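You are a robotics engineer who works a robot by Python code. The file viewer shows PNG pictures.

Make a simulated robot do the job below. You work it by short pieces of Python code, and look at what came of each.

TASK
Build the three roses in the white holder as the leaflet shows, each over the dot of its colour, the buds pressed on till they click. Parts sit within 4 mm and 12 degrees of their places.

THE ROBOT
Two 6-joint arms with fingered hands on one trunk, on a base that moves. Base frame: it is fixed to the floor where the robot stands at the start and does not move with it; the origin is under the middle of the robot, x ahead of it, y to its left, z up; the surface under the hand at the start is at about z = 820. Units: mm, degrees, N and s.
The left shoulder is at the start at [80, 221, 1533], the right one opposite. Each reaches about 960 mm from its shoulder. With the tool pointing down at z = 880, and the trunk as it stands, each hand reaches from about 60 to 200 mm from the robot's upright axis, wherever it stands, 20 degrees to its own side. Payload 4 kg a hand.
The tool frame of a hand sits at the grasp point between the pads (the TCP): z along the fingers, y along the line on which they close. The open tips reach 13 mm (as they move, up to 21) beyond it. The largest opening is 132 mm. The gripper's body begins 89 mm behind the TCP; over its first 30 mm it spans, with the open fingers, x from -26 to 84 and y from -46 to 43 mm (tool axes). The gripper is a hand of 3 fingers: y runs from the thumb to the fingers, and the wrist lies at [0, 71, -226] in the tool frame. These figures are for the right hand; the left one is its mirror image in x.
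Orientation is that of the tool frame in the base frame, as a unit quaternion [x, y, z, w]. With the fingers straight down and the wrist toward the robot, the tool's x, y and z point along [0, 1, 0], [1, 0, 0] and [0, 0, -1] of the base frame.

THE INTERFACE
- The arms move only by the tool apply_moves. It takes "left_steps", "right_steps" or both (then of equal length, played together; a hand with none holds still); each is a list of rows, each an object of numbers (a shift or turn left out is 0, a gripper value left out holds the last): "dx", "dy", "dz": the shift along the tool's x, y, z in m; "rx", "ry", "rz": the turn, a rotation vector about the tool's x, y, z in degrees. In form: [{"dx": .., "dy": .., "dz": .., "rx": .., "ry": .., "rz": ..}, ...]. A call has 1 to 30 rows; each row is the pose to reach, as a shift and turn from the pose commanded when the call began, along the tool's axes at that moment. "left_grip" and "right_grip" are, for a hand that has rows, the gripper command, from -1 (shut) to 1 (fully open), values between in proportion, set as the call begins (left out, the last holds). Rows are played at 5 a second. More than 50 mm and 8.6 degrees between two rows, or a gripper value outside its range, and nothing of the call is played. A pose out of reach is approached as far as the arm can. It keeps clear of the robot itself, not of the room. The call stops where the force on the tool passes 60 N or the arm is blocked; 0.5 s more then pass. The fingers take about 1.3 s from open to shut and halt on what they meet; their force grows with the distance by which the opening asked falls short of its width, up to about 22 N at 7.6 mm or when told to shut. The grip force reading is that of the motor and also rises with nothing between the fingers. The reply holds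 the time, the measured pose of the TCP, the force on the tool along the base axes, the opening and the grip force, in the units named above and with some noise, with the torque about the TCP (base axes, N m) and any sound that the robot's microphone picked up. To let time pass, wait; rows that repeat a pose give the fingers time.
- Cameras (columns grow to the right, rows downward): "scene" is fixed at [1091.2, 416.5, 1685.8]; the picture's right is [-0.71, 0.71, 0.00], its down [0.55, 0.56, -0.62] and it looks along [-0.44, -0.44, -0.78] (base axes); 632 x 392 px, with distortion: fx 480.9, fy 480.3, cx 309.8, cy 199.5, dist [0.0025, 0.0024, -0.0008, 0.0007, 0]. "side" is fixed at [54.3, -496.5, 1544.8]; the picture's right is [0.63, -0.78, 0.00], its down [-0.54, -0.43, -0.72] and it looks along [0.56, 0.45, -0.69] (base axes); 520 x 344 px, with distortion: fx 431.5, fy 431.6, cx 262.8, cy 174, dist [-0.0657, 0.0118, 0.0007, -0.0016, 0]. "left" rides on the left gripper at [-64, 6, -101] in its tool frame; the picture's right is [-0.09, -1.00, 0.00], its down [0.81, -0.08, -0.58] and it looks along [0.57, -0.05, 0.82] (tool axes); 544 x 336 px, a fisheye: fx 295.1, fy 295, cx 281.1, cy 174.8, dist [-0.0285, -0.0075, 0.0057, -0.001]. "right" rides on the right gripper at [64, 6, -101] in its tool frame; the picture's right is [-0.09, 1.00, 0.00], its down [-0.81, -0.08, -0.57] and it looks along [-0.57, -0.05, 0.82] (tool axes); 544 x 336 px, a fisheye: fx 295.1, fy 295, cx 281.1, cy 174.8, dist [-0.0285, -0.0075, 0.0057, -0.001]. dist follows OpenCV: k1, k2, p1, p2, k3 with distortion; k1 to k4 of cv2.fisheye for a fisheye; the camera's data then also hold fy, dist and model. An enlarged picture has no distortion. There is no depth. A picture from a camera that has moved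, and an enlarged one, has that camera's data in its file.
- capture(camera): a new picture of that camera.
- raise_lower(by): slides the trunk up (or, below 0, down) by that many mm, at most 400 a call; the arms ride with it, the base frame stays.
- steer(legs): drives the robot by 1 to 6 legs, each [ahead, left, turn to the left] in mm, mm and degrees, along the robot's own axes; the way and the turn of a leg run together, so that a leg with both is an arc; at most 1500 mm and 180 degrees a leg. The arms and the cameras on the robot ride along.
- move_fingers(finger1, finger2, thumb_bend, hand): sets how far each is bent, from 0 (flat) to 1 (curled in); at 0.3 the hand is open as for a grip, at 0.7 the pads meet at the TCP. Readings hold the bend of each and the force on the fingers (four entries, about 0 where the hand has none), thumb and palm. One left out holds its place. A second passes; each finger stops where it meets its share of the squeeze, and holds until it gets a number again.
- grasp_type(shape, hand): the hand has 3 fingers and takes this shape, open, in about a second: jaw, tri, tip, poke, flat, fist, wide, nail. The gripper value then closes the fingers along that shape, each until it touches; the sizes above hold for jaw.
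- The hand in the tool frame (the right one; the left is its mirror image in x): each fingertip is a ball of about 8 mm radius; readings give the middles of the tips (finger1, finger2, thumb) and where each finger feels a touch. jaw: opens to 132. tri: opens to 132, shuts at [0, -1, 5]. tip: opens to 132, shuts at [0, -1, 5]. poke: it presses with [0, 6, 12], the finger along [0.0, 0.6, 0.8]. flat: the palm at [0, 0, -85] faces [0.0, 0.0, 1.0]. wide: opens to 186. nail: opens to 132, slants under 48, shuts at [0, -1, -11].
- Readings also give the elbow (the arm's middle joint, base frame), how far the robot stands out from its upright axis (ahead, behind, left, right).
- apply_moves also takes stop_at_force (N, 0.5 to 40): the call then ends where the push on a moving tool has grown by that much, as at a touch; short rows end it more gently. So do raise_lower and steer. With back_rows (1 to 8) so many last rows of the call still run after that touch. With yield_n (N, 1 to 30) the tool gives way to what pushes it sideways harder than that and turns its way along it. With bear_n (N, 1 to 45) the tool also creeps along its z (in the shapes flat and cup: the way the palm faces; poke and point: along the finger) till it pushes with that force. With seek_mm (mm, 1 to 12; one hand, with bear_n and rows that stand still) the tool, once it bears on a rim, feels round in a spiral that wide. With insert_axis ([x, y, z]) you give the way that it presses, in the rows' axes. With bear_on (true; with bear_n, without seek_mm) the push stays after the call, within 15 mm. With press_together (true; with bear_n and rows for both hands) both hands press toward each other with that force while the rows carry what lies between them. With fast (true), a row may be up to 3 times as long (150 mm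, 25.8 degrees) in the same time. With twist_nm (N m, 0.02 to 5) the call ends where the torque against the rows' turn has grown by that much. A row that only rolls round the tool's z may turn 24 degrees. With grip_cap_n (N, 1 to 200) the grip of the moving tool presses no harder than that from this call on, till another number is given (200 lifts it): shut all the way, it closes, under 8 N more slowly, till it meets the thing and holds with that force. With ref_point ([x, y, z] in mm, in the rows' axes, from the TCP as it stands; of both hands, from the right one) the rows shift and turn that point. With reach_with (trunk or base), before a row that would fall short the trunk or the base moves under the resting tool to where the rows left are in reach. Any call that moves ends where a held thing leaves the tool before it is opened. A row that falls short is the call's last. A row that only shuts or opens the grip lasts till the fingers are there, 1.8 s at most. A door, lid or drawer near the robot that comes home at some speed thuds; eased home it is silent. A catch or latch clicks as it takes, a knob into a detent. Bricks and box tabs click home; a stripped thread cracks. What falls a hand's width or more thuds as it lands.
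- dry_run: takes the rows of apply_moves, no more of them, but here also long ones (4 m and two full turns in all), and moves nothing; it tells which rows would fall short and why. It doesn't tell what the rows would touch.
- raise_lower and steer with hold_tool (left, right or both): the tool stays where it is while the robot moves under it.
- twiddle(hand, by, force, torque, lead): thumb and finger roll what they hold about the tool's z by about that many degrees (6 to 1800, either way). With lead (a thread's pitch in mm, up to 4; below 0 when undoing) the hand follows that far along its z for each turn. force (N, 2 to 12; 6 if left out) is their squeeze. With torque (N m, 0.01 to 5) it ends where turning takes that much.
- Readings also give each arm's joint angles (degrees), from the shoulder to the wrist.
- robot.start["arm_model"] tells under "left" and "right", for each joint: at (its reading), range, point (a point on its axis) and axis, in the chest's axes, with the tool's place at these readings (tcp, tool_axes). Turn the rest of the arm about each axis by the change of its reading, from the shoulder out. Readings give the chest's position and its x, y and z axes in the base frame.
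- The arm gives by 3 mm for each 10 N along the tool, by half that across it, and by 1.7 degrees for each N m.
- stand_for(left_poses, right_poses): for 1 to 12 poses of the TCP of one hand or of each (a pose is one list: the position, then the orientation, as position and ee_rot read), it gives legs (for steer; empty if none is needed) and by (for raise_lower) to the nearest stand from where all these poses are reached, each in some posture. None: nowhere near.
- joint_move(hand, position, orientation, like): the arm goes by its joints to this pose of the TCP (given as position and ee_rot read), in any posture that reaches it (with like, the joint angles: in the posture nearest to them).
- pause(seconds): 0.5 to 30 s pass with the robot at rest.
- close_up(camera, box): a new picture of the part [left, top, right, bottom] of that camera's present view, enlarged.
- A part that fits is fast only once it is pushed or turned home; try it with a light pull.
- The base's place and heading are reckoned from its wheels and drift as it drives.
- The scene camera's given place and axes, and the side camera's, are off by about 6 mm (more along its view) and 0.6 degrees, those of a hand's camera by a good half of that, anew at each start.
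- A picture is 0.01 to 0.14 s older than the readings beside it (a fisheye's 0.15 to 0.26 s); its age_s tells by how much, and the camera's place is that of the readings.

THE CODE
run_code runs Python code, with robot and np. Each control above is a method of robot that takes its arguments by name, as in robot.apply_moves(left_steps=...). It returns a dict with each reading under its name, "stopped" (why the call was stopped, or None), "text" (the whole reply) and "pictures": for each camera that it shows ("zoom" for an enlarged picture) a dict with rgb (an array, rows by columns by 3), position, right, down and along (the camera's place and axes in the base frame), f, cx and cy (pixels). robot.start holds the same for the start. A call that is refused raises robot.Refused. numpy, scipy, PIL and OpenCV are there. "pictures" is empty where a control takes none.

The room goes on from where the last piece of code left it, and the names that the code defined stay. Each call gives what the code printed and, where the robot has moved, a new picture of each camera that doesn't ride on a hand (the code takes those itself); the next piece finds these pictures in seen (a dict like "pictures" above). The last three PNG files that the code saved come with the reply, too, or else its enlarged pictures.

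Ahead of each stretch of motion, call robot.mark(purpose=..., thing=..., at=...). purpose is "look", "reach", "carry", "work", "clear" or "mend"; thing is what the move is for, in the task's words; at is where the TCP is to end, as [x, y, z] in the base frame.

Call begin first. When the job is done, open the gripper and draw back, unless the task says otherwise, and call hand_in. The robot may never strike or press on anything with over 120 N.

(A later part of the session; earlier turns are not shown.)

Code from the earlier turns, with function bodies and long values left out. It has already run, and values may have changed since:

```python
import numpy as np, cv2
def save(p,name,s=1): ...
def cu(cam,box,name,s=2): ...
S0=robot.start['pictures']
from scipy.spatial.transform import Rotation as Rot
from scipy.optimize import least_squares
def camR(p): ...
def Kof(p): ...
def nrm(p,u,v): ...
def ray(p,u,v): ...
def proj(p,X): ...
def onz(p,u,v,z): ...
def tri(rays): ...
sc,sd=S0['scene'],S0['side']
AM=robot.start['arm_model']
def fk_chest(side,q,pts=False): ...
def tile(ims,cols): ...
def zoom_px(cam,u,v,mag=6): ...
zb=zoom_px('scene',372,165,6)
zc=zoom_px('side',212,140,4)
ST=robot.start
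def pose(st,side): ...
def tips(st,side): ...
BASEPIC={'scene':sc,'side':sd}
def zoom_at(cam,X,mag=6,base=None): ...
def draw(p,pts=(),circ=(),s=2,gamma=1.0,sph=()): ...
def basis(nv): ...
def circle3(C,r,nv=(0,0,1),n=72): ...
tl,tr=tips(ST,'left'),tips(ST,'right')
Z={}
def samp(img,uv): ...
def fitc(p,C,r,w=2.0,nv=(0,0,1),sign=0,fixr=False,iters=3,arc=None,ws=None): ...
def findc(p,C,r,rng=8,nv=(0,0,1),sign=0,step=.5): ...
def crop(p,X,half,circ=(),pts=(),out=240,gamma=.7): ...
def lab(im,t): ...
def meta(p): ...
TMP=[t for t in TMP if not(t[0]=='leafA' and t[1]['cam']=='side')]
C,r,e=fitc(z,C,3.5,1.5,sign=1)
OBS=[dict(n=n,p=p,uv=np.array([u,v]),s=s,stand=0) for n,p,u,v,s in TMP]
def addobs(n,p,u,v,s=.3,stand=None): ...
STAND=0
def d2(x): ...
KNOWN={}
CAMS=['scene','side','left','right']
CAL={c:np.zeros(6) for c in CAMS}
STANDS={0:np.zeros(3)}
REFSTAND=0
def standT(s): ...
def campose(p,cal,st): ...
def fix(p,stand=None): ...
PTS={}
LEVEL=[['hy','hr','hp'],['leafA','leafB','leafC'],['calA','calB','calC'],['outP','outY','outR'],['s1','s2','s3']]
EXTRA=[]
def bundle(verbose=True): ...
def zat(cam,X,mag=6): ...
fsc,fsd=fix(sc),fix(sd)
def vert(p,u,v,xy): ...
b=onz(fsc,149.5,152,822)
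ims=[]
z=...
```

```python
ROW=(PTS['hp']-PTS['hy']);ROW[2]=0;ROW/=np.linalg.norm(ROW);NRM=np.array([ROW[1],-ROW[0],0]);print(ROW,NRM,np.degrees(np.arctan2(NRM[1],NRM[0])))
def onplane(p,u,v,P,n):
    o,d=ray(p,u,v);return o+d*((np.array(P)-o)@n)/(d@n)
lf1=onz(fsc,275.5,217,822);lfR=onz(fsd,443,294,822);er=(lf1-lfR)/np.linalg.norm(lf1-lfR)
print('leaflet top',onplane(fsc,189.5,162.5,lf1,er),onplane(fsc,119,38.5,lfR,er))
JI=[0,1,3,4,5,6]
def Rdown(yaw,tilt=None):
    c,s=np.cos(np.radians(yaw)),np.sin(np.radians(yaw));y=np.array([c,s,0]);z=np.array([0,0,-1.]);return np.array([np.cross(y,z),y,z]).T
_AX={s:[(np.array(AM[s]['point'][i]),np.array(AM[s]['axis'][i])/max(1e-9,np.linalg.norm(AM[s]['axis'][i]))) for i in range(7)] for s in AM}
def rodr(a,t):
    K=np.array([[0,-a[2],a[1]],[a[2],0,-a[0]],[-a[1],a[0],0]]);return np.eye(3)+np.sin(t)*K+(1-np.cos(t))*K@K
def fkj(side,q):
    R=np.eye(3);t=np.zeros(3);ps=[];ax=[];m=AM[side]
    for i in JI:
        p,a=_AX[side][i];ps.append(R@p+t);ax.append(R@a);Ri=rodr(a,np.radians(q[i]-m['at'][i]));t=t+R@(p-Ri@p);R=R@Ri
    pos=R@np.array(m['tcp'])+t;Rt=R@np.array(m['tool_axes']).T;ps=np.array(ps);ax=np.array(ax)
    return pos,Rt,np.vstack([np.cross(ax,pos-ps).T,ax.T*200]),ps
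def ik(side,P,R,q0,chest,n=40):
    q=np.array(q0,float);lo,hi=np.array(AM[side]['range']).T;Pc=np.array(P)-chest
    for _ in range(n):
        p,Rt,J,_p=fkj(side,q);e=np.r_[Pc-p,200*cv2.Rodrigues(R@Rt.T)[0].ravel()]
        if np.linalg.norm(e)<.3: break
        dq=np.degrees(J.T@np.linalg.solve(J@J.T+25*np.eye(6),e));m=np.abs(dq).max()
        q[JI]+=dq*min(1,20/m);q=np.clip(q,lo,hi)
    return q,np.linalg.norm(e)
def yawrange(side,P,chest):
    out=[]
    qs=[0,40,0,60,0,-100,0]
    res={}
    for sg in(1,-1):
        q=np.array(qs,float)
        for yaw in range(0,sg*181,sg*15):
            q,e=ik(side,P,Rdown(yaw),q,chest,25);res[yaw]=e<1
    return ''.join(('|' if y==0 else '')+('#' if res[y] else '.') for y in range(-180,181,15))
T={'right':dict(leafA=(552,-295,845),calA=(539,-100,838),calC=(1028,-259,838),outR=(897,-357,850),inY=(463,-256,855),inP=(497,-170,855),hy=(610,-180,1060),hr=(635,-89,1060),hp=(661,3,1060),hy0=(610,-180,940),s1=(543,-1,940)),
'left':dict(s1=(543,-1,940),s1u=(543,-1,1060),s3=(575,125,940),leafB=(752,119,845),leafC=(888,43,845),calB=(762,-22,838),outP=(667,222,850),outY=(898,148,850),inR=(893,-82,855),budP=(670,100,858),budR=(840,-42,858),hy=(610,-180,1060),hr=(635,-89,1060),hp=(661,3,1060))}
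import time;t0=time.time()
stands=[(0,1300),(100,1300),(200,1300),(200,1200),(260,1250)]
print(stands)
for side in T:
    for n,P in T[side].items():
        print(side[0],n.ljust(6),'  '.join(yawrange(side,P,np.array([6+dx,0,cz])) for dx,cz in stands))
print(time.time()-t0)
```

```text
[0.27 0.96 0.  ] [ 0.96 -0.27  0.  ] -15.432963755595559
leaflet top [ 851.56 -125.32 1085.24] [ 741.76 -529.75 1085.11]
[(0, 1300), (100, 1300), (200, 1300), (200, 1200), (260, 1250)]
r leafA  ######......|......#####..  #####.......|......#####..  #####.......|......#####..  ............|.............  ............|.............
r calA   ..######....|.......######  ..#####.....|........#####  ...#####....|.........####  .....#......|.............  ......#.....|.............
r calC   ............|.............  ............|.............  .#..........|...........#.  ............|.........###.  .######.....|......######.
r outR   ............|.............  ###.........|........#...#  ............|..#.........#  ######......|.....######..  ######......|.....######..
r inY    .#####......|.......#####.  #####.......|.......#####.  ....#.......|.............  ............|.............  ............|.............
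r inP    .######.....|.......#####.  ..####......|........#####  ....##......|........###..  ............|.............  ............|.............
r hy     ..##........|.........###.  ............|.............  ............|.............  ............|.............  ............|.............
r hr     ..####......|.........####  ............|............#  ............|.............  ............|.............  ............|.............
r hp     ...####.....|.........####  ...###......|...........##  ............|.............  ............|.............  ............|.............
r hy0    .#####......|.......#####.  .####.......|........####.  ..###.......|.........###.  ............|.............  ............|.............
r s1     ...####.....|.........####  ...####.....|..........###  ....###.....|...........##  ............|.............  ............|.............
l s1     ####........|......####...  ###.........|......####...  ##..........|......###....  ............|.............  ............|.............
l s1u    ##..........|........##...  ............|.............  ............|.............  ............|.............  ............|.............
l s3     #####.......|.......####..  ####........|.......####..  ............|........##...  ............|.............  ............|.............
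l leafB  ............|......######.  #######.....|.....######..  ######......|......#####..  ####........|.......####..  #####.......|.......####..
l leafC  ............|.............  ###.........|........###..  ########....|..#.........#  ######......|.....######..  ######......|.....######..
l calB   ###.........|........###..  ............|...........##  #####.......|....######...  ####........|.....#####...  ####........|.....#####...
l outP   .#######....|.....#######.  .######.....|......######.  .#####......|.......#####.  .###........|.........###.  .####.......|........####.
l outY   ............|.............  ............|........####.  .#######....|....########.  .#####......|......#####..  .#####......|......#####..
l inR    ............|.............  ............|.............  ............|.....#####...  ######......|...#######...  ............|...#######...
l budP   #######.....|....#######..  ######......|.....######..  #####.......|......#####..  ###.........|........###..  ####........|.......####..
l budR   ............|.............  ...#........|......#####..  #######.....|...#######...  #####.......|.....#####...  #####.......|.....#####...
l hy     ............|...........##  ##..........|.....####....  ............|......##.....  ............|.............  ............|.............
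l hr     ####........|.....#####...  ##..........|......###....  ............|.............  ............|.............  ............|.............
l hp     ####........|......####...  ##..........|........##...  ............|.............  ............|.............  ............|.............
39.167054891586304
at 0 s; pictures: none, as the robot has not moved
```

```python
def wrap(a): return (a+180)%360-180
GEO={}
for s in AM:
    m=AM[s];P=np.array(m['point']);R0=np.array(m['tool_axes']).T;U,_,Vt=np.linalg.svd(R0);R0=U@Vt
    GEO[s]=dict(S=P[1],E=P[3],W=P[5],wt=R0.T@(P[5]-np.array(m['tcp'])),R0=R0,ax=[a for _,a in _AX[s]],at=np.array(m['at']),lo=np.array(m['range'])[:,0],hi=np.array(m['range'])[:,1])
    g=GEO[s];g['l1']=np.linalg.norm(P[3]-P[1]);g['l2']=np.linalg.norm(P[5]-P[3]);print(s,g['wt'],g['l1'],g['l2'])
def sang(a,u,v):
    u=u-a*(a@u);v=v-a*(a@v);return np.arctan2(a@np.cross(u,v),u@v)
def aik(side,Pc,Rc):
    """pose in chest frame -> list of (q,E,W,margin)"""
    g=GEO[side];ax=g['ax'];W=Pc+Rc@g['wt'];d=W-g['S'];L=np.linalg.norm(d);l1,l2=g['l1'],g['l2']
    if L>l1+l2-1 or L<abs(l1-l2)+1: return []
    u0=g['E']-g['S'];f0=g['W']-g['E'];b0=sang(ax[3],u0,f0);b=np.arccos((L*L-l1*l1-l2*l2)/(2*l1*l2))
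    t4=b-b0;R4=rodr(ax[3],t4);w0=u0+R4@f0
    t1=sang(ax[0],g['W']-g['S'],d);R1=rodr(ax[0],t1);t2=sang(ax[1],w0,R1.T@d);R2=rodr(ax[1],t2)
    Ra=R1@R2@R4;E=g['S']+R1@R2@u0;M=Ra.T@Rc@g['R0'].T;a5,a6,a7=ax[4],ax[5],ax[6];v=M@a7
    c0=sang(a6,a5,a7);c=np.arccos(np.clip(a5@v,-1,1));out=[]
    for cc in(c,-c):
        t6=cc-c0;R6=rodr(a6,t6);t5=sang(a5,R6@a7,v);R5=rodr(a5,t5);t7=sang(a7,a6,R6.T@R5.T@M@a6)
        q=wrap(g['at']+np.degrees([t1,t2,0,t4,t5,t6,t7]));mg=np.minimum(q-g['lo'],g['hi']-q)[JI].min()
        out.append((q,E,W,mg))
    return out
for s in AM:
    p,R=pose(ST,s);CA=np.array(ST['chest axes']).T
    print([(o[0],o[3]) for o in aik(s,CA.T@(p-ST['chest position']),CA.T@R)])
LN=np.array([er[1],-er[0],0]);LO=lf1.copy();LTOP=np.array([149.,263.]);LW=np.linalg.norm(lf1-lfR)
def dleaf(X):
    X=np.atleast_2d(X)-LO;n=X@LN;r=X@er;z=X[:,2];t=np.clip((n*LTOP[0]+z*LTOP[1])/(LTOP@LTOP),0,1)
    return np.sqrt((n-t*LTOP[0])**2+(z-t*LTOP[1])**2+(r-np.clip(r,-LW,0))**2)
def spheres(side,P,R,E,W,gap=60):
    sx=1 if side=='right' else -1;h=gap/2+8
    loc=[([0,0,-110],48),([0,30,-165],45),([sx*66,6,-112],26),([sx*45,6,-125],20),([0,-45,-140],25)]
    for x,sg in((12,1),(-12,1),(0,-1)): loc+=[([x,sg*h,5],9),([x,sg*h,-15],11),([x,sg*(h+42)/2+sg*6,-45],13)]
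    C=[P+R@np.array(c,float) for c,_ in loc]+[W]+[W+(E-W)*t for t in(.15,.3,.45,.6,.8,1)]
    return np.array(C),np.array([r for _,r in loc]+[66,55,50,48,50,58,68])
def solve(side,P,R,stand,cz,gap=60):
    Q=Rot.from_euler('z',stand[2],degrees=True).as_matrix();c=np.array([stand[0],stand[1],cz])+Q@[6,0,0]
    so=aik(side,Q.T@(np.array(P,float)-c),Q.T@R)
    so=[o for o in so if o[0][5]<0]
    if not so: return None
    q,E,W,mg=so[0];C,r=spheres(side,np.array(P,float),R,Q@E+c,Q@W+c,gap)
    return q,mg,(dleaf(C)-r).min()
def yr(side,P,stand,cz):
    o=''
    for yaw in range(-180,181,15):
        s=solve(side,P,Rdown(yaw+stand[2]),stand,cz)
        o+=('|' if yaw==0 else '')+('.' if s is None or s[1]<3 else ('x' if s[2]<10 else '#'))
    return o
def scan(stands):
    print(stands)
    for side in T:
        for n,P in T[side].items(): print(side[0],n.ljust(6),'  '.join(yr(side,P,s[:3],s[3]) for s in stands))
T['left']['calC']=T['right']['calC'];T['left']['outR']=T['right']['outR']
scan([(0,0,0,1450),(150,-40,-14,1500),(300,-80,-14,1580),(300,-80,-14,1480),(350,-90,-14,1530)])
```

```text
left [   0.05   70.75 -225.61] 376.926239468679 344.0958296753973
right [  -0.05   70.68 -225.57] 376.92474049868366 344.1085584521257
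[(array([  -0.09,   37.61,    0.  ,   54.54, -179.98,  103.51, -179.9 ]), np.float64(-15.984262391044325)), (array([  -0.09,   37.61,    0.  ,   54.54,    0.02, -103.5 ,    0.1 ]), np.float64(11.502060285642841))]
[]
[(0, 0, 0, 1450), (150, -40, -14, 1500), (300, -80, -14, 1580), (300, -80, -14, 1480), (350, -90, -14, 1530)]
r leafA  ########....|....#######.#  #.#######...|.....########  #.##########|...##########  #.#######...|......#######  ###########.|.....########
r calA   #.########..|.....########  ###.########|......#######  ####.#######|#############  ####.#######|.........####  ############|##......#####
r calC   ............|.............  ............|.............  ............|.............  ............|.............  ............|.............
r outR   ............|.............  ............|.............  xxx.........|...........xx  x.xxxxxx....|......xxxxxxx  x.xxxxxx#...|.....#xxxxxxx
r inY    .######.....|.....#######.  #.#######...|......#######  ############|##..#########  ##########..|........#####  ############|#......######
r inP    .#######....|......######.  ##.#######..|.......######  ############|##....#######  ###########.|.........####  ############|#........####
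r hy     ..####......|.......#####.  ##.#####....|.........####  ###.#####...|.........####  ##..####....|...........##  ###.#####...|..........###
r hr     #.#####.....|........#####  ##..#####...|.........####  ###.######..|..........###  ###..###....|...........##  ####.#####..|...........##
r hp     #..#####....|.......######  ###.######..|.........####  ####.######.|..........###  ####.####...|...........##  ####.#####..|...........##
r hy0    .#######....|......######.  ##.######...|.......######  ###.#######.|.......######  ###.#####...|.........####  ###.######..|.........####
r s1     ##.######...|.......######  ###.#######.|.........####  #####.######|#........####  #####.#####.|...........##  #####.######|#..........##
l s1     ######......|....######.##  ######......|.....######.#  ######......|...#######.##  ####........|....######.##  ####........|...######.###
l s1u    ####........|......####..#  ####........|.......####.#  ####........|.....#####.##  ............|.............  ............|.............
l s3     ######......|.....######.#  #.#####.....|.......######  #.#######...|......#######  #.######....|........#####  #########...|........#####
l leafB  #...........|...........##  #.#########.|...##########  #.##########|#.###########  #.#######...|......#######  #.########..|.....########
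l leafC  ............|.............  .###........|.........###.  .########...|....########.  .#########..|....########.  .##########.|...#########.
l calB   ............|.............  .######xxx..|..x#########.  #######xxxxx|xxx##########  #######x....|....#######.#  #######xx...|...########.#
l outP   .#######....|.....#######.  ##.#######..|......#######  ############|#....########  ##########..|........#####  ###.########|.......######
l outY   ............|.............  #.###.......|..........###  #.########..|.....########  #.########..|.....########  #.#########.|....#########
l inR    ............|.............  ............|.............  xxxxxxx.....|.....#######x  xxxxxxxxx...|...########.x  xxxxxxxxxx..|.##########.x
l budP   ######......|.....######.#  .########...|.....#######.  ###########.|...##########  #.######....|......#######  #.########..|.....########
l budR   ............|.............  .###xx......|.......#####.  ####xxxxxxxx|x####x#######  .###xxxx....|....#x######.  ####xxxxx...|...##x#######
l hy     ######......|..#######..##  ####........|.....#####.##  ###.........|....#####.###  ##..........|.....####.###  ##..........|....####..###
l hr     #####.......|....######.##  ####........|......####..#  ####........|.....#####.##  ###.........|......###...#  ###.........|.....####..##
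l hp     ######......|.....#####..#  .####.......|.......####..  #####.......|......#####.#  ...#........|.......#.....  ...#........|......##.....
l calC   ............|.............  ............|.............  ............|.............  ............|.............  ............|.............
l outR   ............|.............  ............|.............  ............|.............  ............|.........x...  ............|.........x.x.
at 0 s; pictures: none, as the robot has not moved
```

```python
z1=fix(zoom_px('scene',450,215,2.2));save(z1,'a.png',2)
z2=fix(zoom_px('side',170,240,1.6));save(z2,'b.png',2)
def lstand(n,r,h=None):
    P=LO+LN*n+er*r;return (round(P[0]),round(P[1]),round(np.degrees(np.arctan2(LN[1],LN[0]))) if h is None else h)
print('start in leaflet frame',(-LO)@LN,(-LO)@er)
for n,P in {**T['right'],**T['left']}.items(): print(n,round((P-LO)@LN),round((P-LO)@er),end='; ')
print()
for n in(-380,-330,-280,-230):
  for r in(-100,0,100):
    for cz in(1400,1490,1580):
        s=lstand(n,r);print(n,r,cz,s,'L calC',yr('left',T['right']['calC'],s,cz),'R calC',yr('right',T['right']['calC'],s,cz),'R outR',yr('right',T['right']['outR'],s,cz))
```

```text
start in leaflet frame -708.4179738014791 -84.25997514638597
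leafA -101 -237; calA -161 -51; calC 352 -87; outR 248 -214; inY -197 -221; inP -185 -129; hy -73 -111; hr -71 -17; hp -68 78; hy0 -73 -111; s1 -181 46; s1u -181 46; s3 -181 176; leafB -7 213; leafC 143 172; calB 36 79; outP -115 292; outY 127 276; inR 178 52; budP -82 175; budR 117 78; 
-380 -100 1400 (315, -95, -14) L calC xx..........|........xxx.x R calC x.xx........|...........xx R outR x.xxxxxxx...|.....xxxxxxxx
-380 -100 1490 (315, -95, -14) L calC ............|............. R calC ............|............. R outR x.xxxxxx#...|......xxxxxxx
-380 -100 1580 (315, -95, -14) L calC ............|............. R calC ............|............. R outR x.xx........|..........xxx
-380 0 1400 (339, 2, -14) L calC ............|............. R calC x.xxx.......|.........xxxx R outR .xxxxxxxx...|.....xxxxxxx.
-380 0 1490 (339, 2, -14) L calC ............|............. R calC ............|............. R outR .xxxxxxx#...|....#xxxxxxx.
-380 0 1580 (339, 2, -14) L calC ............|............. R calC ............|............. R outR .xxx........|.........xxx.
-380 100 1400 (363, 99, -14) L calC ............|............. R calC .xxxxx......|........xxxx. R outR xxxxxxxx....|....xxxxxxx.x
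-380 100 1490 (363, 99, -14) L calC ............|............. R calC ............|............. R outR xxxxxxx.....|....#xxxxxx.x
-380 100 1580 (363, 99, -14) L calC ............|............. R calC ............|............. R outR xxx.........|.........xxxx
-330 -100 1400 (363, -107, -14) L calC xxxxx.......|.....#xxxxx.x R calC x.xxxxx.....|.........xxxx R outR x.xxxxxxx...|......xxxxxxx
-330 -100 1490 (363, -107, -14) L calC x#..........|.........#x.x R calC .x#.........|............. R outR x.xxxxxxxxx#|###xxxxxxxxxx
-330 -100 1580 (363, -107, -14) L calC ............|............. R calC ............|............. R outR x.xxxxx.....|.......xxxxxx
-330 0 1400 (388, -10, -14) L calC xx..........|.......#xx.xx R calC x.xxxxxx....|......#xxxxxx R outR .xxxxxxx....|.....xxxxxxx.
-330 0 1490 (388, -10, -14) L calC ............|............. R calC x.xx#.......|..........xxx R outR .xxxxxxxxxx.|..xxxxxxxxxx.
-330 0 1580 (388, -10, -14) L calC ............|............. R calC ............|............. R outR .xxxxxx.....|......xxxxxx.
-330 100 1400 (412, 87, -14) L calC ............|............. R calC .xxxxxxx....|.....xxxxxxx. R outR xxxxxxx.....|....xxxxxxx.x
-330 100 1490 (412, 87, -14) L calC ............|............. R calC .xxxx.......|........#xxx. R outR xxxxxxxxxx##|##xxxxxxxxx.x
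-330 100 1580 (412, 87, -14) L calC ............|............. R calC ............|............. R outR xxxxxx......|......xxxxx.x
-280 -100 1400 (412, -119, -14) L calC xxxxxxx#....|...xxxxxxxx.x R calC xx.xxxxxx#..|......xxxxxxx R outR x.xxxxxx....|......xxxxxxx
-280 -100 1490 (412, -119, -14) L calC xxxx........|......##xxx.x R calC xxxxx##.....|.........#xxx R outR x.xxxxxxxx..|.....xxxxxxxx
-280 -100 1580 (412, -119, -14) L calC ............|............. R calC ............|............. R outR x.xxxxxx##..|....##xxxxxxx
-280 0 1400 (436, -22, -14) L calC xxxx#.......|.....###xx.xx R calC x.xxxxxxxxx.|..#.xxxxxxxxx R outR .xxxxxx.....|......xxxxxx.
-280 0 1490 (436, -22, -14) L calC x...........|........##.xx R calC x.xxxx##....|.......#xxxxx R outR .xxxxxxxx...|....xxxxxxxx.
-280 0 1580 (436, -22, -14) L calC ............|............. R calC #.#.........|............# R outR .xxxxxxx###.|..###xxxxxxx.
-280 100 1400 (460, 75, -14) L calC x...........|.......###.xx R calC .xxxxxxxx...|....xxxxxxxx. R outR xxxxxxx.....|.....xxxxxx.x
-280 100 1490 (460, 75, -14) L calC ............|............. R calC .xxxxxx#....|.....##xxxxx. R outR xxxxxxxx....|...xxxxxxxx.x
-280 100 1580 (460, 75, -14) L calC ............|............. R calC .##.........|..........##. R outR xxxxxxxx#...|..###xxxxxx.x
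-230 -100 1400 (460, -131, -14) L calC xxxxxxx.....|...xxxxxxx..x R calC xx.xxxxxxxx.|......xxxxxxx R outR x.xxxxxx....|.......xxxxxx
-230 -100 1490 (460, -131, -14) L calC xxxxx##.....|...###xxxxxxx R calC xx.xxxx##...|.......#xxxxx R outR x.xxxxxxxx..|.....xxxxxxxx
-230 -100 1580 (460, -131, -14) L calC ##..........|........##### R calC #####.......|............# R outR x.xxxxxxx###|#####xxxxxxxx
-230 0 1400 (485, -34, -14) L calC xxxxxx#.....|..#######x.xx R calC x.xxxxxxx...|......xxxxxxx R outR .xxxxxx.....|......xxxxxx.
-230 0 1490 (485, -34, -14) L calC xxx#........|.....####x.xx R calC x.xxxxxx###.|....##xxxxxxx R outR .xxxxxxxx...|.....xxxxxxx.
-230 0 1580 (485, -34, -14) L calC ............|............. R calC x.x###......|.........###x R outR .xxxxxxxx###|####xxxxxxxx.
-230 100 1400 (509, 63, -14) L calC xxx.........|.....####.xxx R calC .xxxxxxx....|.....xxxxxxx. R outR xxxxxx......|.....xxxxxx.x
-230 100 1490 (509, 63, -14) L calC ............|.........##.. R calC .xxxxxxx####|#####xxxxxxx. R outR xxxxxxxx....|...xxxxxxxx.x
-230 100 1580 (509, 63, -14) L calC ............|............. R calC .xx###......|.......###xx. R outR xxxxxxxx####|####xxxxxxx.x
at 0 s; pictures: a.png, b.png
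```

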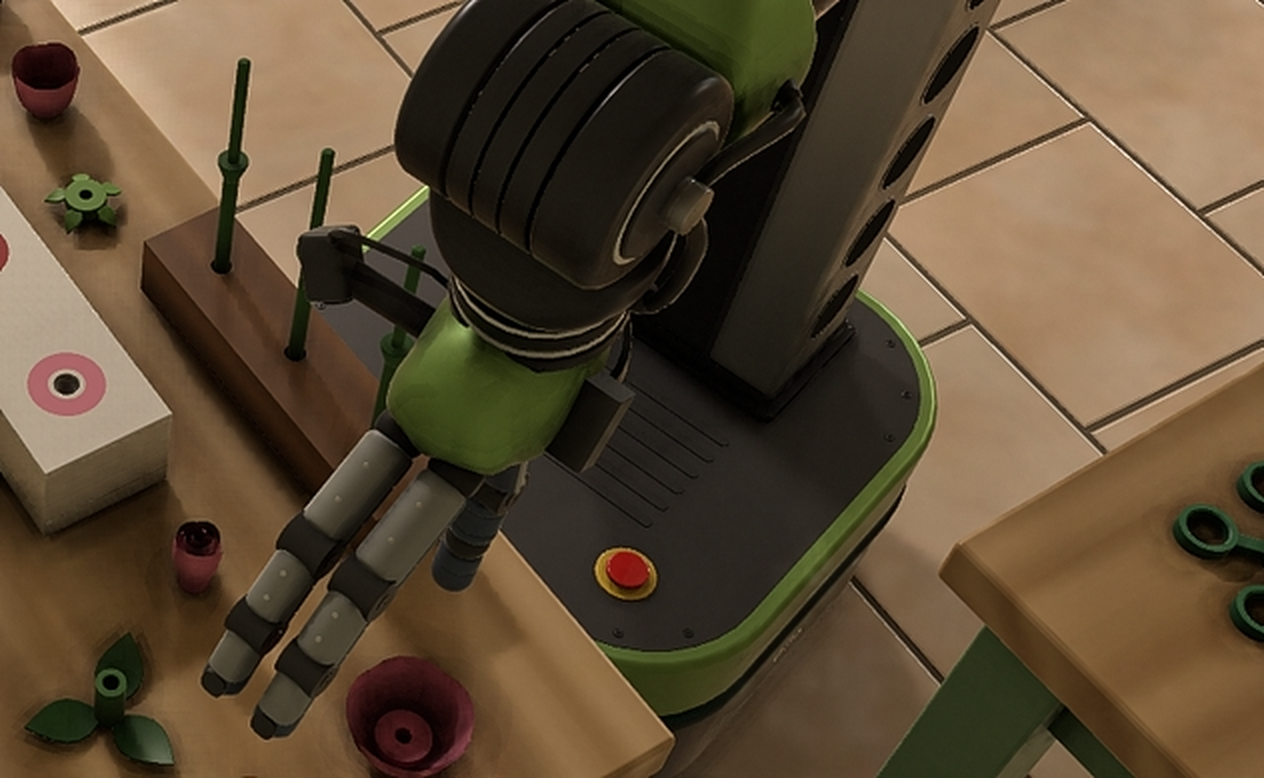

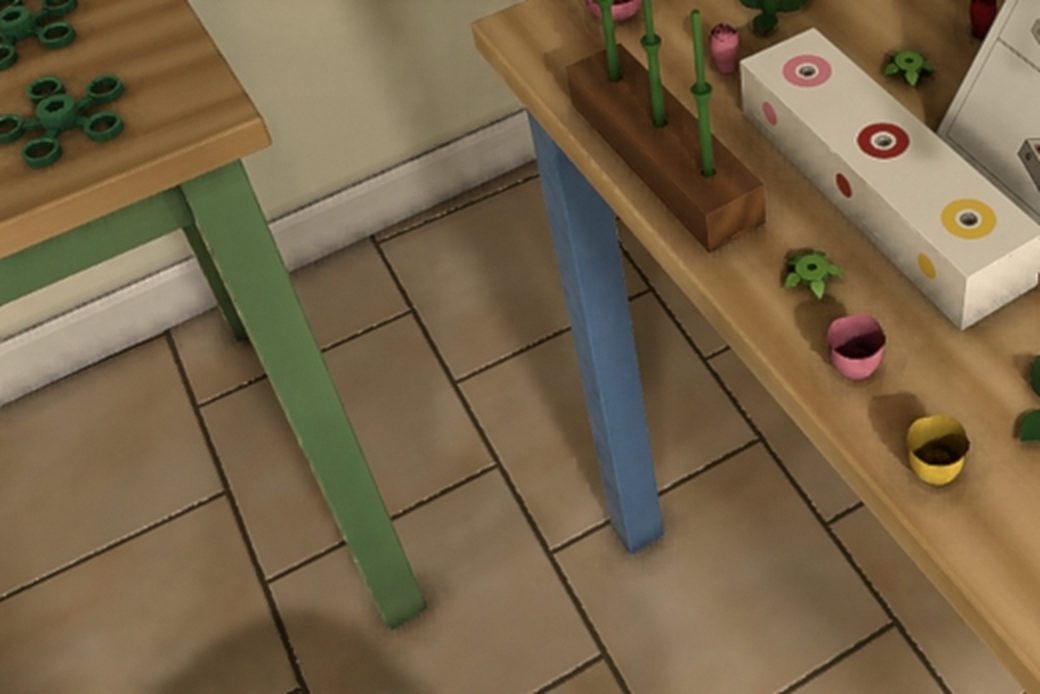

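```python
for nm,(u,v) in dict(colFL=(772,420),colBL=(853,335),baseL=(800,620),baseF=(600,660),btn=(627,575)).items(): print(nm,[onz(z1,d2(u),d2(v),z)[:2] for z in(150,200,250)])
for u,v in((631,553),(662,533)): X=onz(z2,d2(u),d2(v),0);print('leg',X,(X-LO)@LN,(X-LO)@er)
for u,v in((391,628),(426,607)): X=onz(z2,d2(u),d2(v),0);print('greenleg',X)
X=onz(fsc,459,296,820);print('corner',(X-LO)@LN,(X-LO)@er)
YS=list(range(-180,180,15))
def cnt(side,P,st,czs,cl=12):
    best=(0,0)
    for cz in czs:
        c=0
        for y in YS:
            s=solve(side,P,Rdown(y+st[2]),st,cz);c+=s is not None and s[1]>4 and s[2]>cl
        best=max(best,(c,cz))
    return best
t0=time.time();res=[]
for n in(-400,-360,-320,-280):
  for r in(-150,-75,0):
    for h in(-35,-14,5,25):
        st=lstand(n,r,h);o={}
        for side in('left','right'):
            o[side]=[cnt(side,T['right'][k],st,(1440,1510,1580)) for k in('calC','outR')]
        if max(o['left'][0][0],o['right'][0][0])==0: continue
        hs={side:[cnt(side,T['right'][k],st,(1585,))[0] for k in('hy','hr','hp')] for side in o}
        print(n,r,h,st,o,hs)
print(time.time()-t0)
```

```text
0, 1580), (0, 1580)], 'right': [(np.int64(3), 1580), (np.int64(5), 1580)]} {'left': [np.int64(12), np.int64(12), np.int64(11)], 'right': [np.int64(10), np.int64(10), np.int64(11)]}
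-400 0 5 (320, 7, 5) {'left': [(0, 1580), (0, 1580)], 'right': [(np.int64(1), 1510), (np.int64(6), 1510)]} {'left': [np.int64(11), np.int64(11), np.int64(10)], 'right': [np.int64(10), np.int64(11), np.int64(10)]}
-400 0 25 (320, 7, 25) {'left': [(0, 1580), (0, 1580)], 'right': [(np.int64(4), 1580), (np.int64(4), 1580)]} {'left': [np.int64(13), np.int64(11), np.int64(12)], 'right': [np.int64(11), np.int64(10), np.int64(10)]}
-360 -150 -35 (322, -148, -35) {'left': [(np.int64(2), 1580), (np.int64(3), 1510)], 'right': [(0, 1580), (0, 1580)]} {'left': [np.int64(10), np.int64(10), np.int64(10)], 'right': [np.int64(11), np.int64(12), np.int64(14)]}
-360 -150 5 (322, -148, 5) {'left': [(0, 1580), (0, 1580)], 'right': [(np.int64(3), 1510), (np.int64(2), 1580)]} {'left': [np.int64(10), np.int64(10), np.int64(11)], 'right': [np.int64(11), np.int64(11), np.int64(10)]}
-360 -150 25 (322, -148, 25) {'left': [(0, 1580), (0, 1580)], 'right': [(np.int64(6), 1580), (np.int64(8), 1580)]} {'left': [np.int64(10), np.int64(10), np.int64(10)], 'right': [np.int64(12), np.int64(10), np.int64(10)]}
-360 -75 -35 (340, -75, -35) {'left': [(np.int64(3), 1510), (np.int64(1), 1510)], 'right': [(0, 1580), (0, 1580)]} {'left': [np.int64(10), np.int64(10), np.int64(10)], 'right': [np.int64(11), np.int64(10), np.int64(12)]}
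-360 -75 5 (340, -75, 5) {'left': [(0, 1580), (0, 1580)], 'right': [(np.int64(2), 1510), (np.int64(2), 1580)]} {'left': [np.int64(11), np.int64(10), np.int64(11)], 'right': [np.int64(10), np.int64(11), np.int64(11)]}
-360 -75 25 (340, -75, 25) {'left': [(0, 1580), (0, 1580)], 'right': [(np.int64(6), 1580), (np.int64(8), 1580)]} {'left': [np.int64(12), np.int64(11), np.int64(11)], 'right': [np.int64(10), np.int64(10), np.int64(10)]}
-360 0 -35 (358, -2, -35) {'left': [(np.int64(2), 1510), (np.int64(1), 1440)], 'right': [(0, 1580), (0, 1580)]} {'left': [np.int64(10), np.int64(10), np.int64(10)], 'right': [np.int64(10), np.int64(11), np.int64(10)]}
-360 0 5 (358, -2, 5) {'left': [(0, 1580), (0, 1580)], 'right': [(np.int64(2), 1440), (np.int64(3), 1580)]} {'left': [np.int64(10), np.int64(11), np.int64(11)], 'right': [np.int64(12), np.int64(10), np.int64(10)]}
-360 0 25 (358, -2, 25) {'left': [(0, 1580), (0, 1580)], 'right': [(np.int64(5), 1580), (np.int64(7), 1580)]} {'left': [np.int64(12), np.int64(12), np.int64(12)], 'right': [np.int64(8), np.int64(11), np.int64(10)]}
-320 -150 -35 (361, -158, -35) {'left': [(np.int64(5), 1580), (np.int64(2), 1580)], 'right': [(0, 1580), (0, 1580)]} {'left': [np.int64(10), np.int64(10), np.int64(11)], 'right': [np.int64(10), np.int64(12), np.int64(12)]}
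-320 -150 -14 (361, -158, -14) {'left': [(np.int64(2), 1510), (np.int64(1), 1510)], 'right': [(np.int64(1), 1440), (np.int64(3), 1510)]} {'left': [np.int64(10), np.int64(10), np.int64(10)], 'right': [np.int64(10), np.int64(11), np.int64(11)]}
-320 -150 5 (361, -158, 5) {'left': [(0, 1580), (0, 1580)], 'right': [(np.int64(3), 1510), (np.int64(9), 1580)]} {'left': [np.int64(10), np.int64(10), np.int64(11)], 'right': [np.int64(10), np.int64(10), np.int64(12)]}
-320 -150 25 (361, -158, 25) {'left': [(0, 1580), (0, 1580)], 'right': [(np.int64(7), 1580), (np.int64(5), 1580)]} {'left': [np.int64(10), np.int64(11), np.int64(10)], 'right': [np.int64(10), np.int64(11), np.int64(11)]}
-320 -75 -35 (379, -85, -35) {'left': [(np.int64(4), 1580), (np.int64(2), 1510)], 'right': [(0, 1580), (np.int64(0), 1580)]} {'left': [np.int64(10), np.int64(10), np.int64(10)], 'right': [np.int64(10), np.int64(11), np.int64(12)]}
-320 -75 -14 (379, -85, -14) {'left': [(np.int64(1), 1440), (0, 1580)], 'right': [(np.int64(2), 1510), (np.int64(4), 1510)]} {'left': [np.int64(10), np.int64(10), np.int64(12)], 'right': [np.int64(10), np.int64(10), np.int64(10)]}
-320 -75 5 (379, -85, 5) {'left': [(0, 1580), (0, 1580)], 'right': [(np.int64(4), 1580), (np.int64(7), 1580)]} {'left': [np.int64(10), np.int64(11), np.int64(10)], 'right': [np.int64(12), np.int64(10), np.int64(10)]}
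-320 -75 25 (379, -85, 25) {'left': [(0, 1580), (0, 1580)], 'right': [(np.int64(9), 1510), (np.int64(4), 1580)]} {'left': [np.int64(11), np.int64(10), np.int64(10)], 'right': [np.int64(10), np.int64(11), np.int64(11)]}
-320 0 -35 (397, -12, -35) {'left': [(np.int64(4), 1510), (np.int64(1), 1510)], 'right': [(0, 1580), (np.int64(0), 1580)]} {'left': [np.int64(10), np.int64(10), np.int64(11)], 'right': [np.int64(10), np.int64(10), np.int64(11)]}
-320 0 -14 (397, -12, -14) {'left': [(np.int64(1), 1440), (0, 1580)], 'right': [(np.int64(1), 1510), (np.int64(3), 1510)]} {'left': [np.int64(11), np.int64(11), np.int64(11)], 'right': [np.int64(10), np.int64(11), np.int64(10)]}
-320 0 5 (397, -12, 5) {'left': [(0, 1580), (0, 1580)], 'right': [(np.int64(5), 1580), (np.int64(8), 1580)]} {'left': [np.int64(12), np.int64(11), np.int64(10)], 'right': [np.int64(10), np.int64(11), np.int64(11)]}
-320 0 25 (397, -12, 25) {'left': [(0, 1580), (0, 1580)], 'right': [(np.int64(8), 1510), (np.int64(5), 1580)]} {'left': [np.int64(11), np.int64(12), np.int64(11)], 'right': [np.int64(0), np.int64(11), np.int64(11)]}
-280 -150 -35 (400, -167, -35) {'left': [(np.int64(10), 1510), (np.int64(8), 1580)], 'right': [(0, 1580), (np.int64(0), 1580)]} {'left': [np.int64(10), np.int64(6), np.int64(3)], 'right': [np.int64(10), np.int64(10), np.int64(13)]}
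-280 -150 -14 (400, -167, -14) {'left': [(np.int64(3), 1510), (np.int64(1), 1510)], 'right': [(np.int64(3), 1510), (np.int64(2), 1580)]} {'left': [np.int64(10), np.int64(10), np.int64(10)], 'right': [np.int64(11), np.int64(11), np.int64(12)]}
-280 -150 5 (400, -167, 5) {'left': [(0, 1580), (0, 1580)], 'right': [(np.int64(6), 1580), (np.int64(7), 1580)]} {'left': [np.int64(10), np.int64(10), np.int64(11)], 'right': [np.int64(10), np.int64(10), np.int64(12)]}
-280 -150 25 (400, -167, 25) {'left': [(0, 1580), (0, 1580)], 'right': [(np.int64(9), 1580), (np.int64(0), 1580)]} {'left': [np.int64(11), np.int64(11), np.int64(10)], 'right': [np.int64(10), np.int64(11), np.int64(11)]}
-280 -75 -35 (418, -95, -35) {'left': [(np.int64(7), 1580), (np.int64(6), 1510)], 'right': [(0, 1580), (np.int64(0), 1580)]} {'left': [np.int64(10), np.int64(10), np.int64(4)], 'right': [np.int64(11), np.int64(10), np.int64(10)]}
-280 -75 -14 (418, -95, -14) {'left': [(np.int64(3), 1510), (np.int64(1), 1510)], 'right': [(np.int64(2), 1510), (np.int64(4), 1580)]} {'left': [np.int64(11), np.int64(11), np.int64(10)], 'right': [np.int64(10), np.int64(11), np.int64(11)]}
-280 -75 5 (418, -95, 5) {'left': [(0, 1580), (0, 1580)], 'right': [(np.int64(7), 1580), (np.int64(5), 1580)]} {'left': [np.int64(11), np.int64(10), np.int64(10)], 'right': [np.int64(10), np.int64(10), np.int64(10)]}
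-280 -75 25 (418, -95, 25) {'left': [(0, 1580), (0, 1580)], 'right': [(np.int64(11), 1580), (np.int64(0), 1580)]} {'left': [np.int64(10), np.int64(10), np.int64(10)], 'right': [np.int64(7), np.int64(10), np.int64(11)]}
-280 0 -35 (436, -22, -35) {'left': [(np.int64(9), 1440), (np.int64(2), 1510)], 'right': [(0, 1580), (np.int64(0), 1580)]} {'left': [np.int64(10), np.int64(11), np.int64(10)], 'right': [np.int64(11), np.int64(10), np.int64(11)]}
-280 0 -14 (436, -22, -14) {'left': [(np.int64(2), 1510), (0, 1580)], 'right': [(np.int64(3), 1510), (np.int64(6), 1580)]} {'left': [np.int64(10), np.int64(10), np.int64(10)], 'right': [np.int64(10), np.int64(10), np.int64(10)]}
-280 0 5 (436, -22, 5) {'left': [(0, 1580), (0, 1580)], 'right': [(np.int64(10), 1510), (np.int64(6), 1580)]} {'left': [np.int64(11), np.int64(11), np.int64(10)], 'right': [np.int64(9), np.int64(11), np.int64(10)]}
-280 0 25 (436, -22, 25) {'left': [(0, 1580), (0, 1580)], 'right': [(np.int64(14), 1580), (np.int64(1), 1580)]} {'left': [np.int64(12), np.int64(11), np.int64(11)], 'right': [np.int64(0), np.int64(10), np.int64(10)]}
20.450197219848633
at 0 s; pictures: none, as the robot has not moved
```

```python
for nm,(u,v) in dict(colFL=(772,420),colBL=(853,335),baseL=(800,620),baseF=(600,660),btn=(627,575)).items(): print(nm,[onz(z1,d2(u),d2(v),z)[:2].round() for z in(150,200,250)])
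for u,v in((631,553),(662,533)): X=onz(z2,d2(u),d2(v),0);print('leg',X,(X-LO)@LN,(X-LO)@er)
for u,v in((391,628),(426,607)): X=onz(z2,d2(u),d2(v),0);print('greenleg',X)
X=onz(fsc,459,296,820);print('corner',(X-LO)@LN,(X-LO)@er)
T['left'].pop('calC');T['left'].pop('outR');T['left']['budY']=(750,205,858);T['right']['s3']=(575,125,940)
scan([(380,-90,5,1580),(380,-90,5,1510),(360,-110,12,1580),(360,-110,12,1510),(400,-100,0,1550)])
```

```text
colFL [array([-146.,  112.]), array([-106.,  122.]), array([-66., 132.])]
colBL [array([-282.,  112.]), array([-237.,  122.]), array([-192.,  132.])]
baseL [array([ 14., 242.]), array([ 49., 247.]), array([ 84., 253.])]
baseF [array([163., 145.]), array([193., 154.]), array([223., 163.])]
btn [array([ 79., 114.]), array([112., 123.]), array([145., 133.])]
leg [590.66 237.95   0.  ] -192.80081777290187 289.42821040403425
leg [635.48 226.98  -0.  ] -146.65764394292978 289.6184524542135
greenleg [338.09 393.01   0.  ]
greenleg [382.   381.52   0.  ]
corner -218.67259748521903 356.8232060870916
[(380, -90, 5, 1580), (380, -90, 5, 1510), (360, -110, 12, 1580), (360, -110, 12, 1510), (400, -100, 0, 1550)]
r leafA  ############|#############  #########...|....#########  .###########|############.  .########...|....########.  ############|#############
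r calA   ############|#############  ############|#........####  ############|####.########  ####.#######|#........####  #####.######|###.....#####
r calC   .##.........|..........##.  .xxxx##.....|......#xxxxx.  ###.........|.........####  xxxxx##.....|.....##xxxxxx  xxx###......|........##xxx
r outR   xxxxxxx#####|###xxxxxxxx.x  xxxxxxxxx...|...xxxxxxxx.x  xxxxxxx#####|###xxxxxxxx.x  xxxxxxxx....|...xxxxxxxx.x  .xxxxxxxxx##|.xxxxxxxxxxx.
r inY    .......#####|#######......  .......#####|###..........  .......#####|########.....  .......#####|###..........  .......#####|######.......
r inP    ....########|#####..####..  ....########|##........#..  #.###.######|####..#######  #####.######|#........####  ....########|###......##..
r hy     #########...|.........####  ............|.............  ##.#####....|.........####  ............|.............  ##...####...|..........###
r hr     ###.######..|..........###  ###.#####...|...........##  ###.#####...|..........###  ###.####....|...........##  ####.#####..|...........##
r hp     ####.#####..|..........###  ###..####...|...........##  ###.######..|..........###  ###.#####...|...........##  ####.#####..|...........##
r hy0    ###########.|.......######  #########...|.........####  ##.#######..|.......######  ##.######...|........#####  ###.#######.|.........####
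r s1     #####.######|#.........###  #####.######|...........##  ############|#........####  ####.#######|..........###  #####.######|#..........##
r s3     #####.######|##.......####  #####.######|..........###  ####.#######|#.......#####  ####.#######|..........###  #####.######|##........###
l s1     ####........|.#######.####  ###.........|..######.####  #####.......|.############  ###.........|...##########  ###.........|.#######.####
l s1u    ##..........|...#####.####  ............|.............  ###.........|...##########  ............|.............  ............|...#.........
l s3     #######.....|....#########  ######......|......#######  #######.....|....#######.#  ######......|.....######.#  #######.....|......#######
l leafB  ###########.|.############  ########....|....#########  ############|###########.#  ########....|...########.#  .#########..|...#########.
l leafC  ########....|..#########.#  #########...|.##########.#  #####.......|.....########  ##########..|###########.#  ############|###########.#
l calB   ######xxxxxx|xx########.##  ######x.....|..########.##  ######xxxxxx|xx########.##  ######x.....|.x########.##  ######xx....|.x########.##
l outP   #.##########|...##########  #.#######...|......#######  ###########.|...##########  #########...|.....########  ##.########.|.....########
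l outY   .#########..|...#########.  .#########..|...#########.  ######......|......#######  ###########.|.##########.#  .###########|.###########.
l inR    xxxxx.......|....######.xx  xxxxxxxxxx##|##########.xx  xxx.........|......####.xx  xxxxxx......|..########.xx  xxxxxxxxxx##|##########.xx
l budP   #########...|..#########.#  #######.....|....#######.#  #########...|..#########.#  #######.....|....#######.#  #########...|...##########
l budR   ##xxxxxxxxx#|####x#####.##  ##xxxxx.....|..##x#####.##  ##xxxxx.....|..########.##  ##xxxxxx....|##########.##  ###xxxxxx...|.#########.##
l hy     ##..........|..#####..####  #...........|...####..####  ##..........|..#####..####  #...........|...####..####  ##..........|...####..####
l hr     ###.........|...#####.####  ##..........|....####..###  ###.........|...#####..###  ##..........|....####..###  ##..........|....####.####
l hp     ####........|....######.##  ###.........|.....####..##  ####........|....######.##  ###.........|.....####..##  ####........|.....#####.##
l budY   ###########.|...##########  #########...|.....########  .###########|.###########.  .########...|....########.  #.########..|.....########
at 0 s; pictures: none, as the robot has not moved
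```

```python
for i in range(4):
    r=robot.capture(camera='right');p=r['pictures']['right'];print(list(r.keys()),r['text'][:200],p['position'],p['along']*100)
LUP=(LN*LTOP[0]+np.array([0,0,LTOP[1]]));LUP/=np.linalg.norm(LUP)
def rectify(p,O,ex,ey,w,h,s):
    U,V=np.meshgrid(np.arange(int(w*s))/s,np.arange(int(h*s))/s);P=O+U[...,None]*ex+V[...,None]*ey
    uv=proj(p,P.reshape(-1,3)).reshape(U.shape+(2,)).astype(np.float32);return cv2.remap(p['rgb'],uv[...,0],uv[...,1],cv2.INTER_CUBIC)
z=fix(zoom_px('side',410,240,3.6));save(rectify(z,LO-er*200+LUP*100,-er,-LUP,220,100,5.5),'a.png')
z=fix(zoom_px('side',460,160,3));save(rectify(z,LO-er*200+LUP*290,-er,-LUP,220,110,5.5),'b.png')
```

```text
['stopped', 'text', 'taken', 'pictures'] taken [ 660.5 -207.1 1085.7] [ -5.33 -57.29 -81.79]
['stopped', 'text', 'taken', 'pictures'] taken [ 660.5 -207.1 1085.7] [ -5.33 -57.29 -81.79]
['stopped', 'text', 'taken', 'pictures'] taken [ 660.5 -207.1 1085.7] [ -5.33 -57.29 -81.79]
['stopped', 'text', 'taken', 'pictures'] taken [ 660.5 -207.1 1085.7] [ -5.33 -57.29 -81.79]
at 0 s; pictures: a.png, b.png
```

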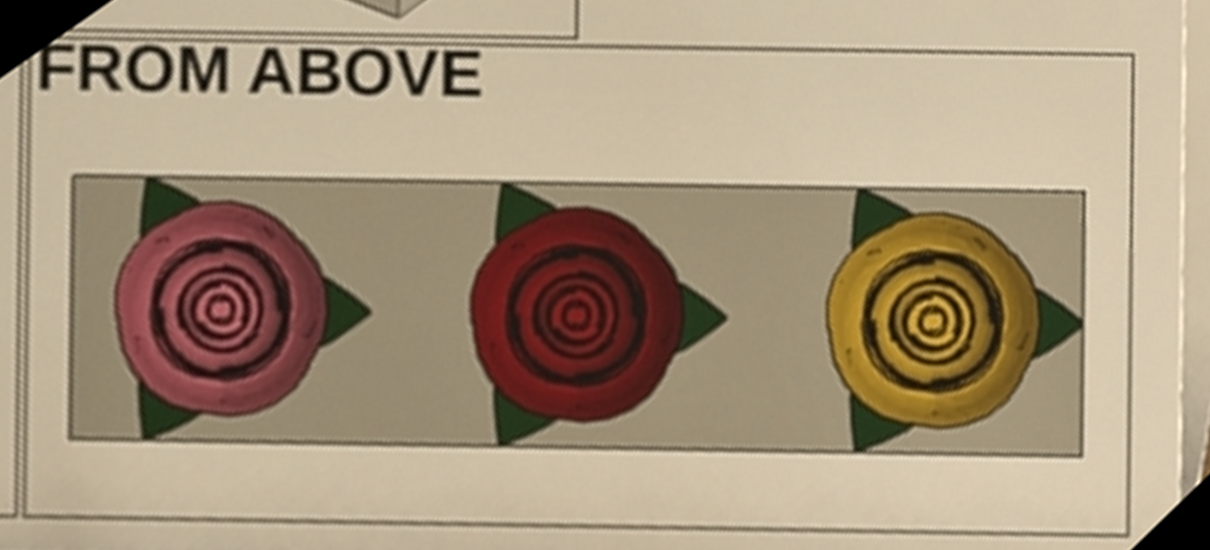

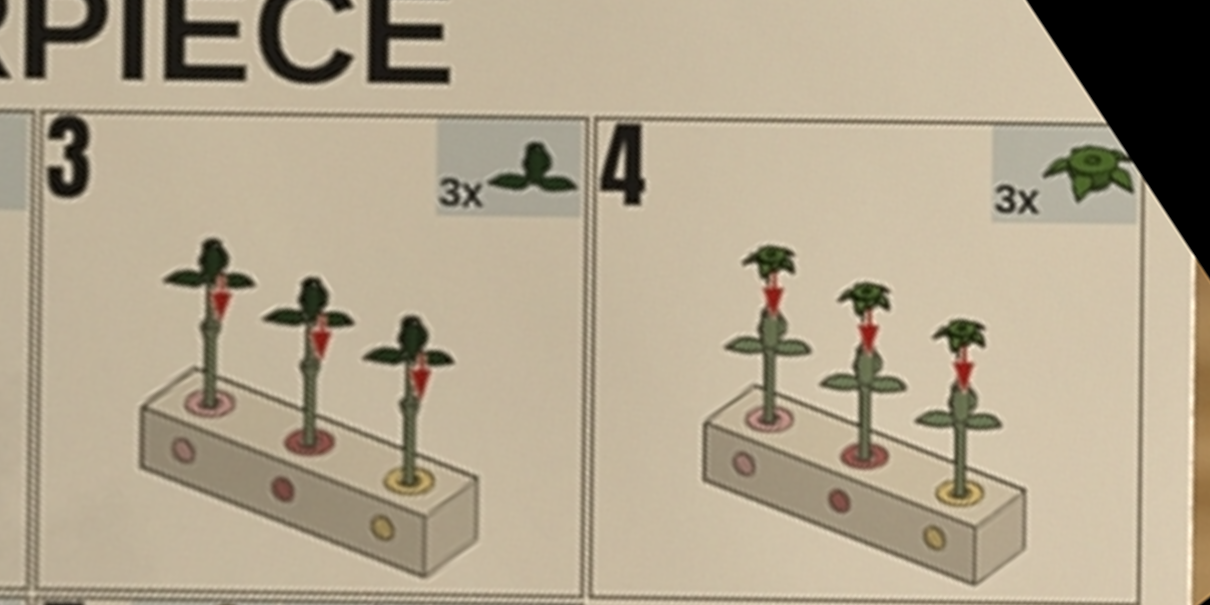

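```python
def topview(p,C,half,out=300,gamma=.7):
    s=out/(2*half);im=rectify(p,np.array(C)+[half,half,0],np.array([0,-1.,0]),np.array([-1.,0,0]),2*half,2*half,s)[:out,:out]
    return np.ascontiguousarray((255*(im/255.)**gamma).astype(np.uint8))
def greenmask(im):
    f=im.astype(float);return f[...,1]-np.maximum(f[...,0],f[...,2])*1.0
def lobes(p,C,k,r0,r1):
    t=np.radians(np.arange(0,360,2));rr=np.linspace(r0,r1,8);P=np.array(C)+np.stack([np.outer(np.cos(t),rr),np.outer(np.sin(t),rr),np.zeros((180,8))],-1)
    v=samp(p['rgb'].astype(float),proj(p,P.reshape(-1,3)));g=((v[:,1]+2)/(v[:,0]+2)>1.0).reshape(180,8).mean(1)
    c=(g*np.exp(1j*k*t)).sum();return np.degrees(np.angle(c))/k%(360/k),abs(c)/max(g.sum(),1e-6)
ims=[];ANG={}
for n in('leafA','leafB','leafC','calA','calB','calC'):
    for cam in('scene','side'):
        if n=='calC' and cam=='side': continue
        C=PTS[n].copy();C[2]=828 if n[0]=='l' else 827;z=zat(cam,C)
        a=lobes(z,C,3,26,38) if n[0]=='l' else lobes(z,C,5,18,23);print(n,cam,a);ANG.setdefault(n,[]).append(a[0])
        ims.append(lab(topview(z,C,50 if n[0]=='l' else 32,200),n+cam))
save(tile(ims,6),'a.png')
fzb,fzc=fix(zb),fix(zc)
print('collar s1',tri([ray(fzb,d2(472.5),d2(366)),ray(fzc,d2(624),d2(479))]))
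print('rackhole s1',onz(fzb,d2(440),d2(648),855),vert(fzb,d2(440),d2(648),PTS['s1'][:2]))
print('s2 collar',vert(fzc,d2(496),d2(353),PTS['s2'][:2]),'hole',vert(fzc,d2(519),d2(565),PTS['s2'][:2]))
print('s3 collar',vert(fzc,d2(377),d2(240),PTS['s3'][:2]),'hole',vert(fzc,d2(405),d2(450),PTS['s3'][:2]))
ims=[]
for cam in('scene','side'):
    X=np.r_[PTS['s1'][:2],938];z=zat(cam,X);ims.append(crop(z,X,20,out=400,pts=[X]))
    X=PTS['hr'];z=zat(cam,X);ims.append(crop(z,X,12,out=400,circ=[(X,4),(X,6)],gamma=1))
save(tile(ims,2),'b.png')
```

```text
leafA scene (np.float64(54.214469387108274), np.float64(0.6412089132714087))
leafA side (np.float64(54.007131605468544), np.float64(0.8576241018386745))
leafB scene (np.float64(89.93021280367549), np.float64(0.8573675383377642))
leafB side (np.float64(85.41036571397093), np.float64(0.5011784333804824))
leafC scene (np.float64(83.07538182344015), np.float64(0.8633907051621313))
leafC side (np.float64(78.81892706082729), np.float64(0.47063420337059786))
calA scene (np.float64(18.330961581292073), np.float64(0.7377463933048798))
calA side (np.float64(18.44754612014987), np.float64(0.7200230706852662))
calB scene (np.float64(9.510053326476651), np.float64(0.7844112256980085))
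calB side (np.float64(10.050436508016691), np.float64(0.4546670241342951))
calC scene (np.float64(4.847312257581479), np.float64(0.755048110020376))
collar s1 (array([543.42,  -1.  , 940.3 ]), [0.11, 0.11])
rackhole s1 [539.1   -4.28 855.  ] [543.42  -1.06 861.46]
s2 collar [559.61  61.63 941.12] hole [559.56  61.68 860.97]
s3 collar [575.57 124.6  940.63] hole [575.42 124.73 860.62]
at 0 s; pictures: a.png, b.png
```

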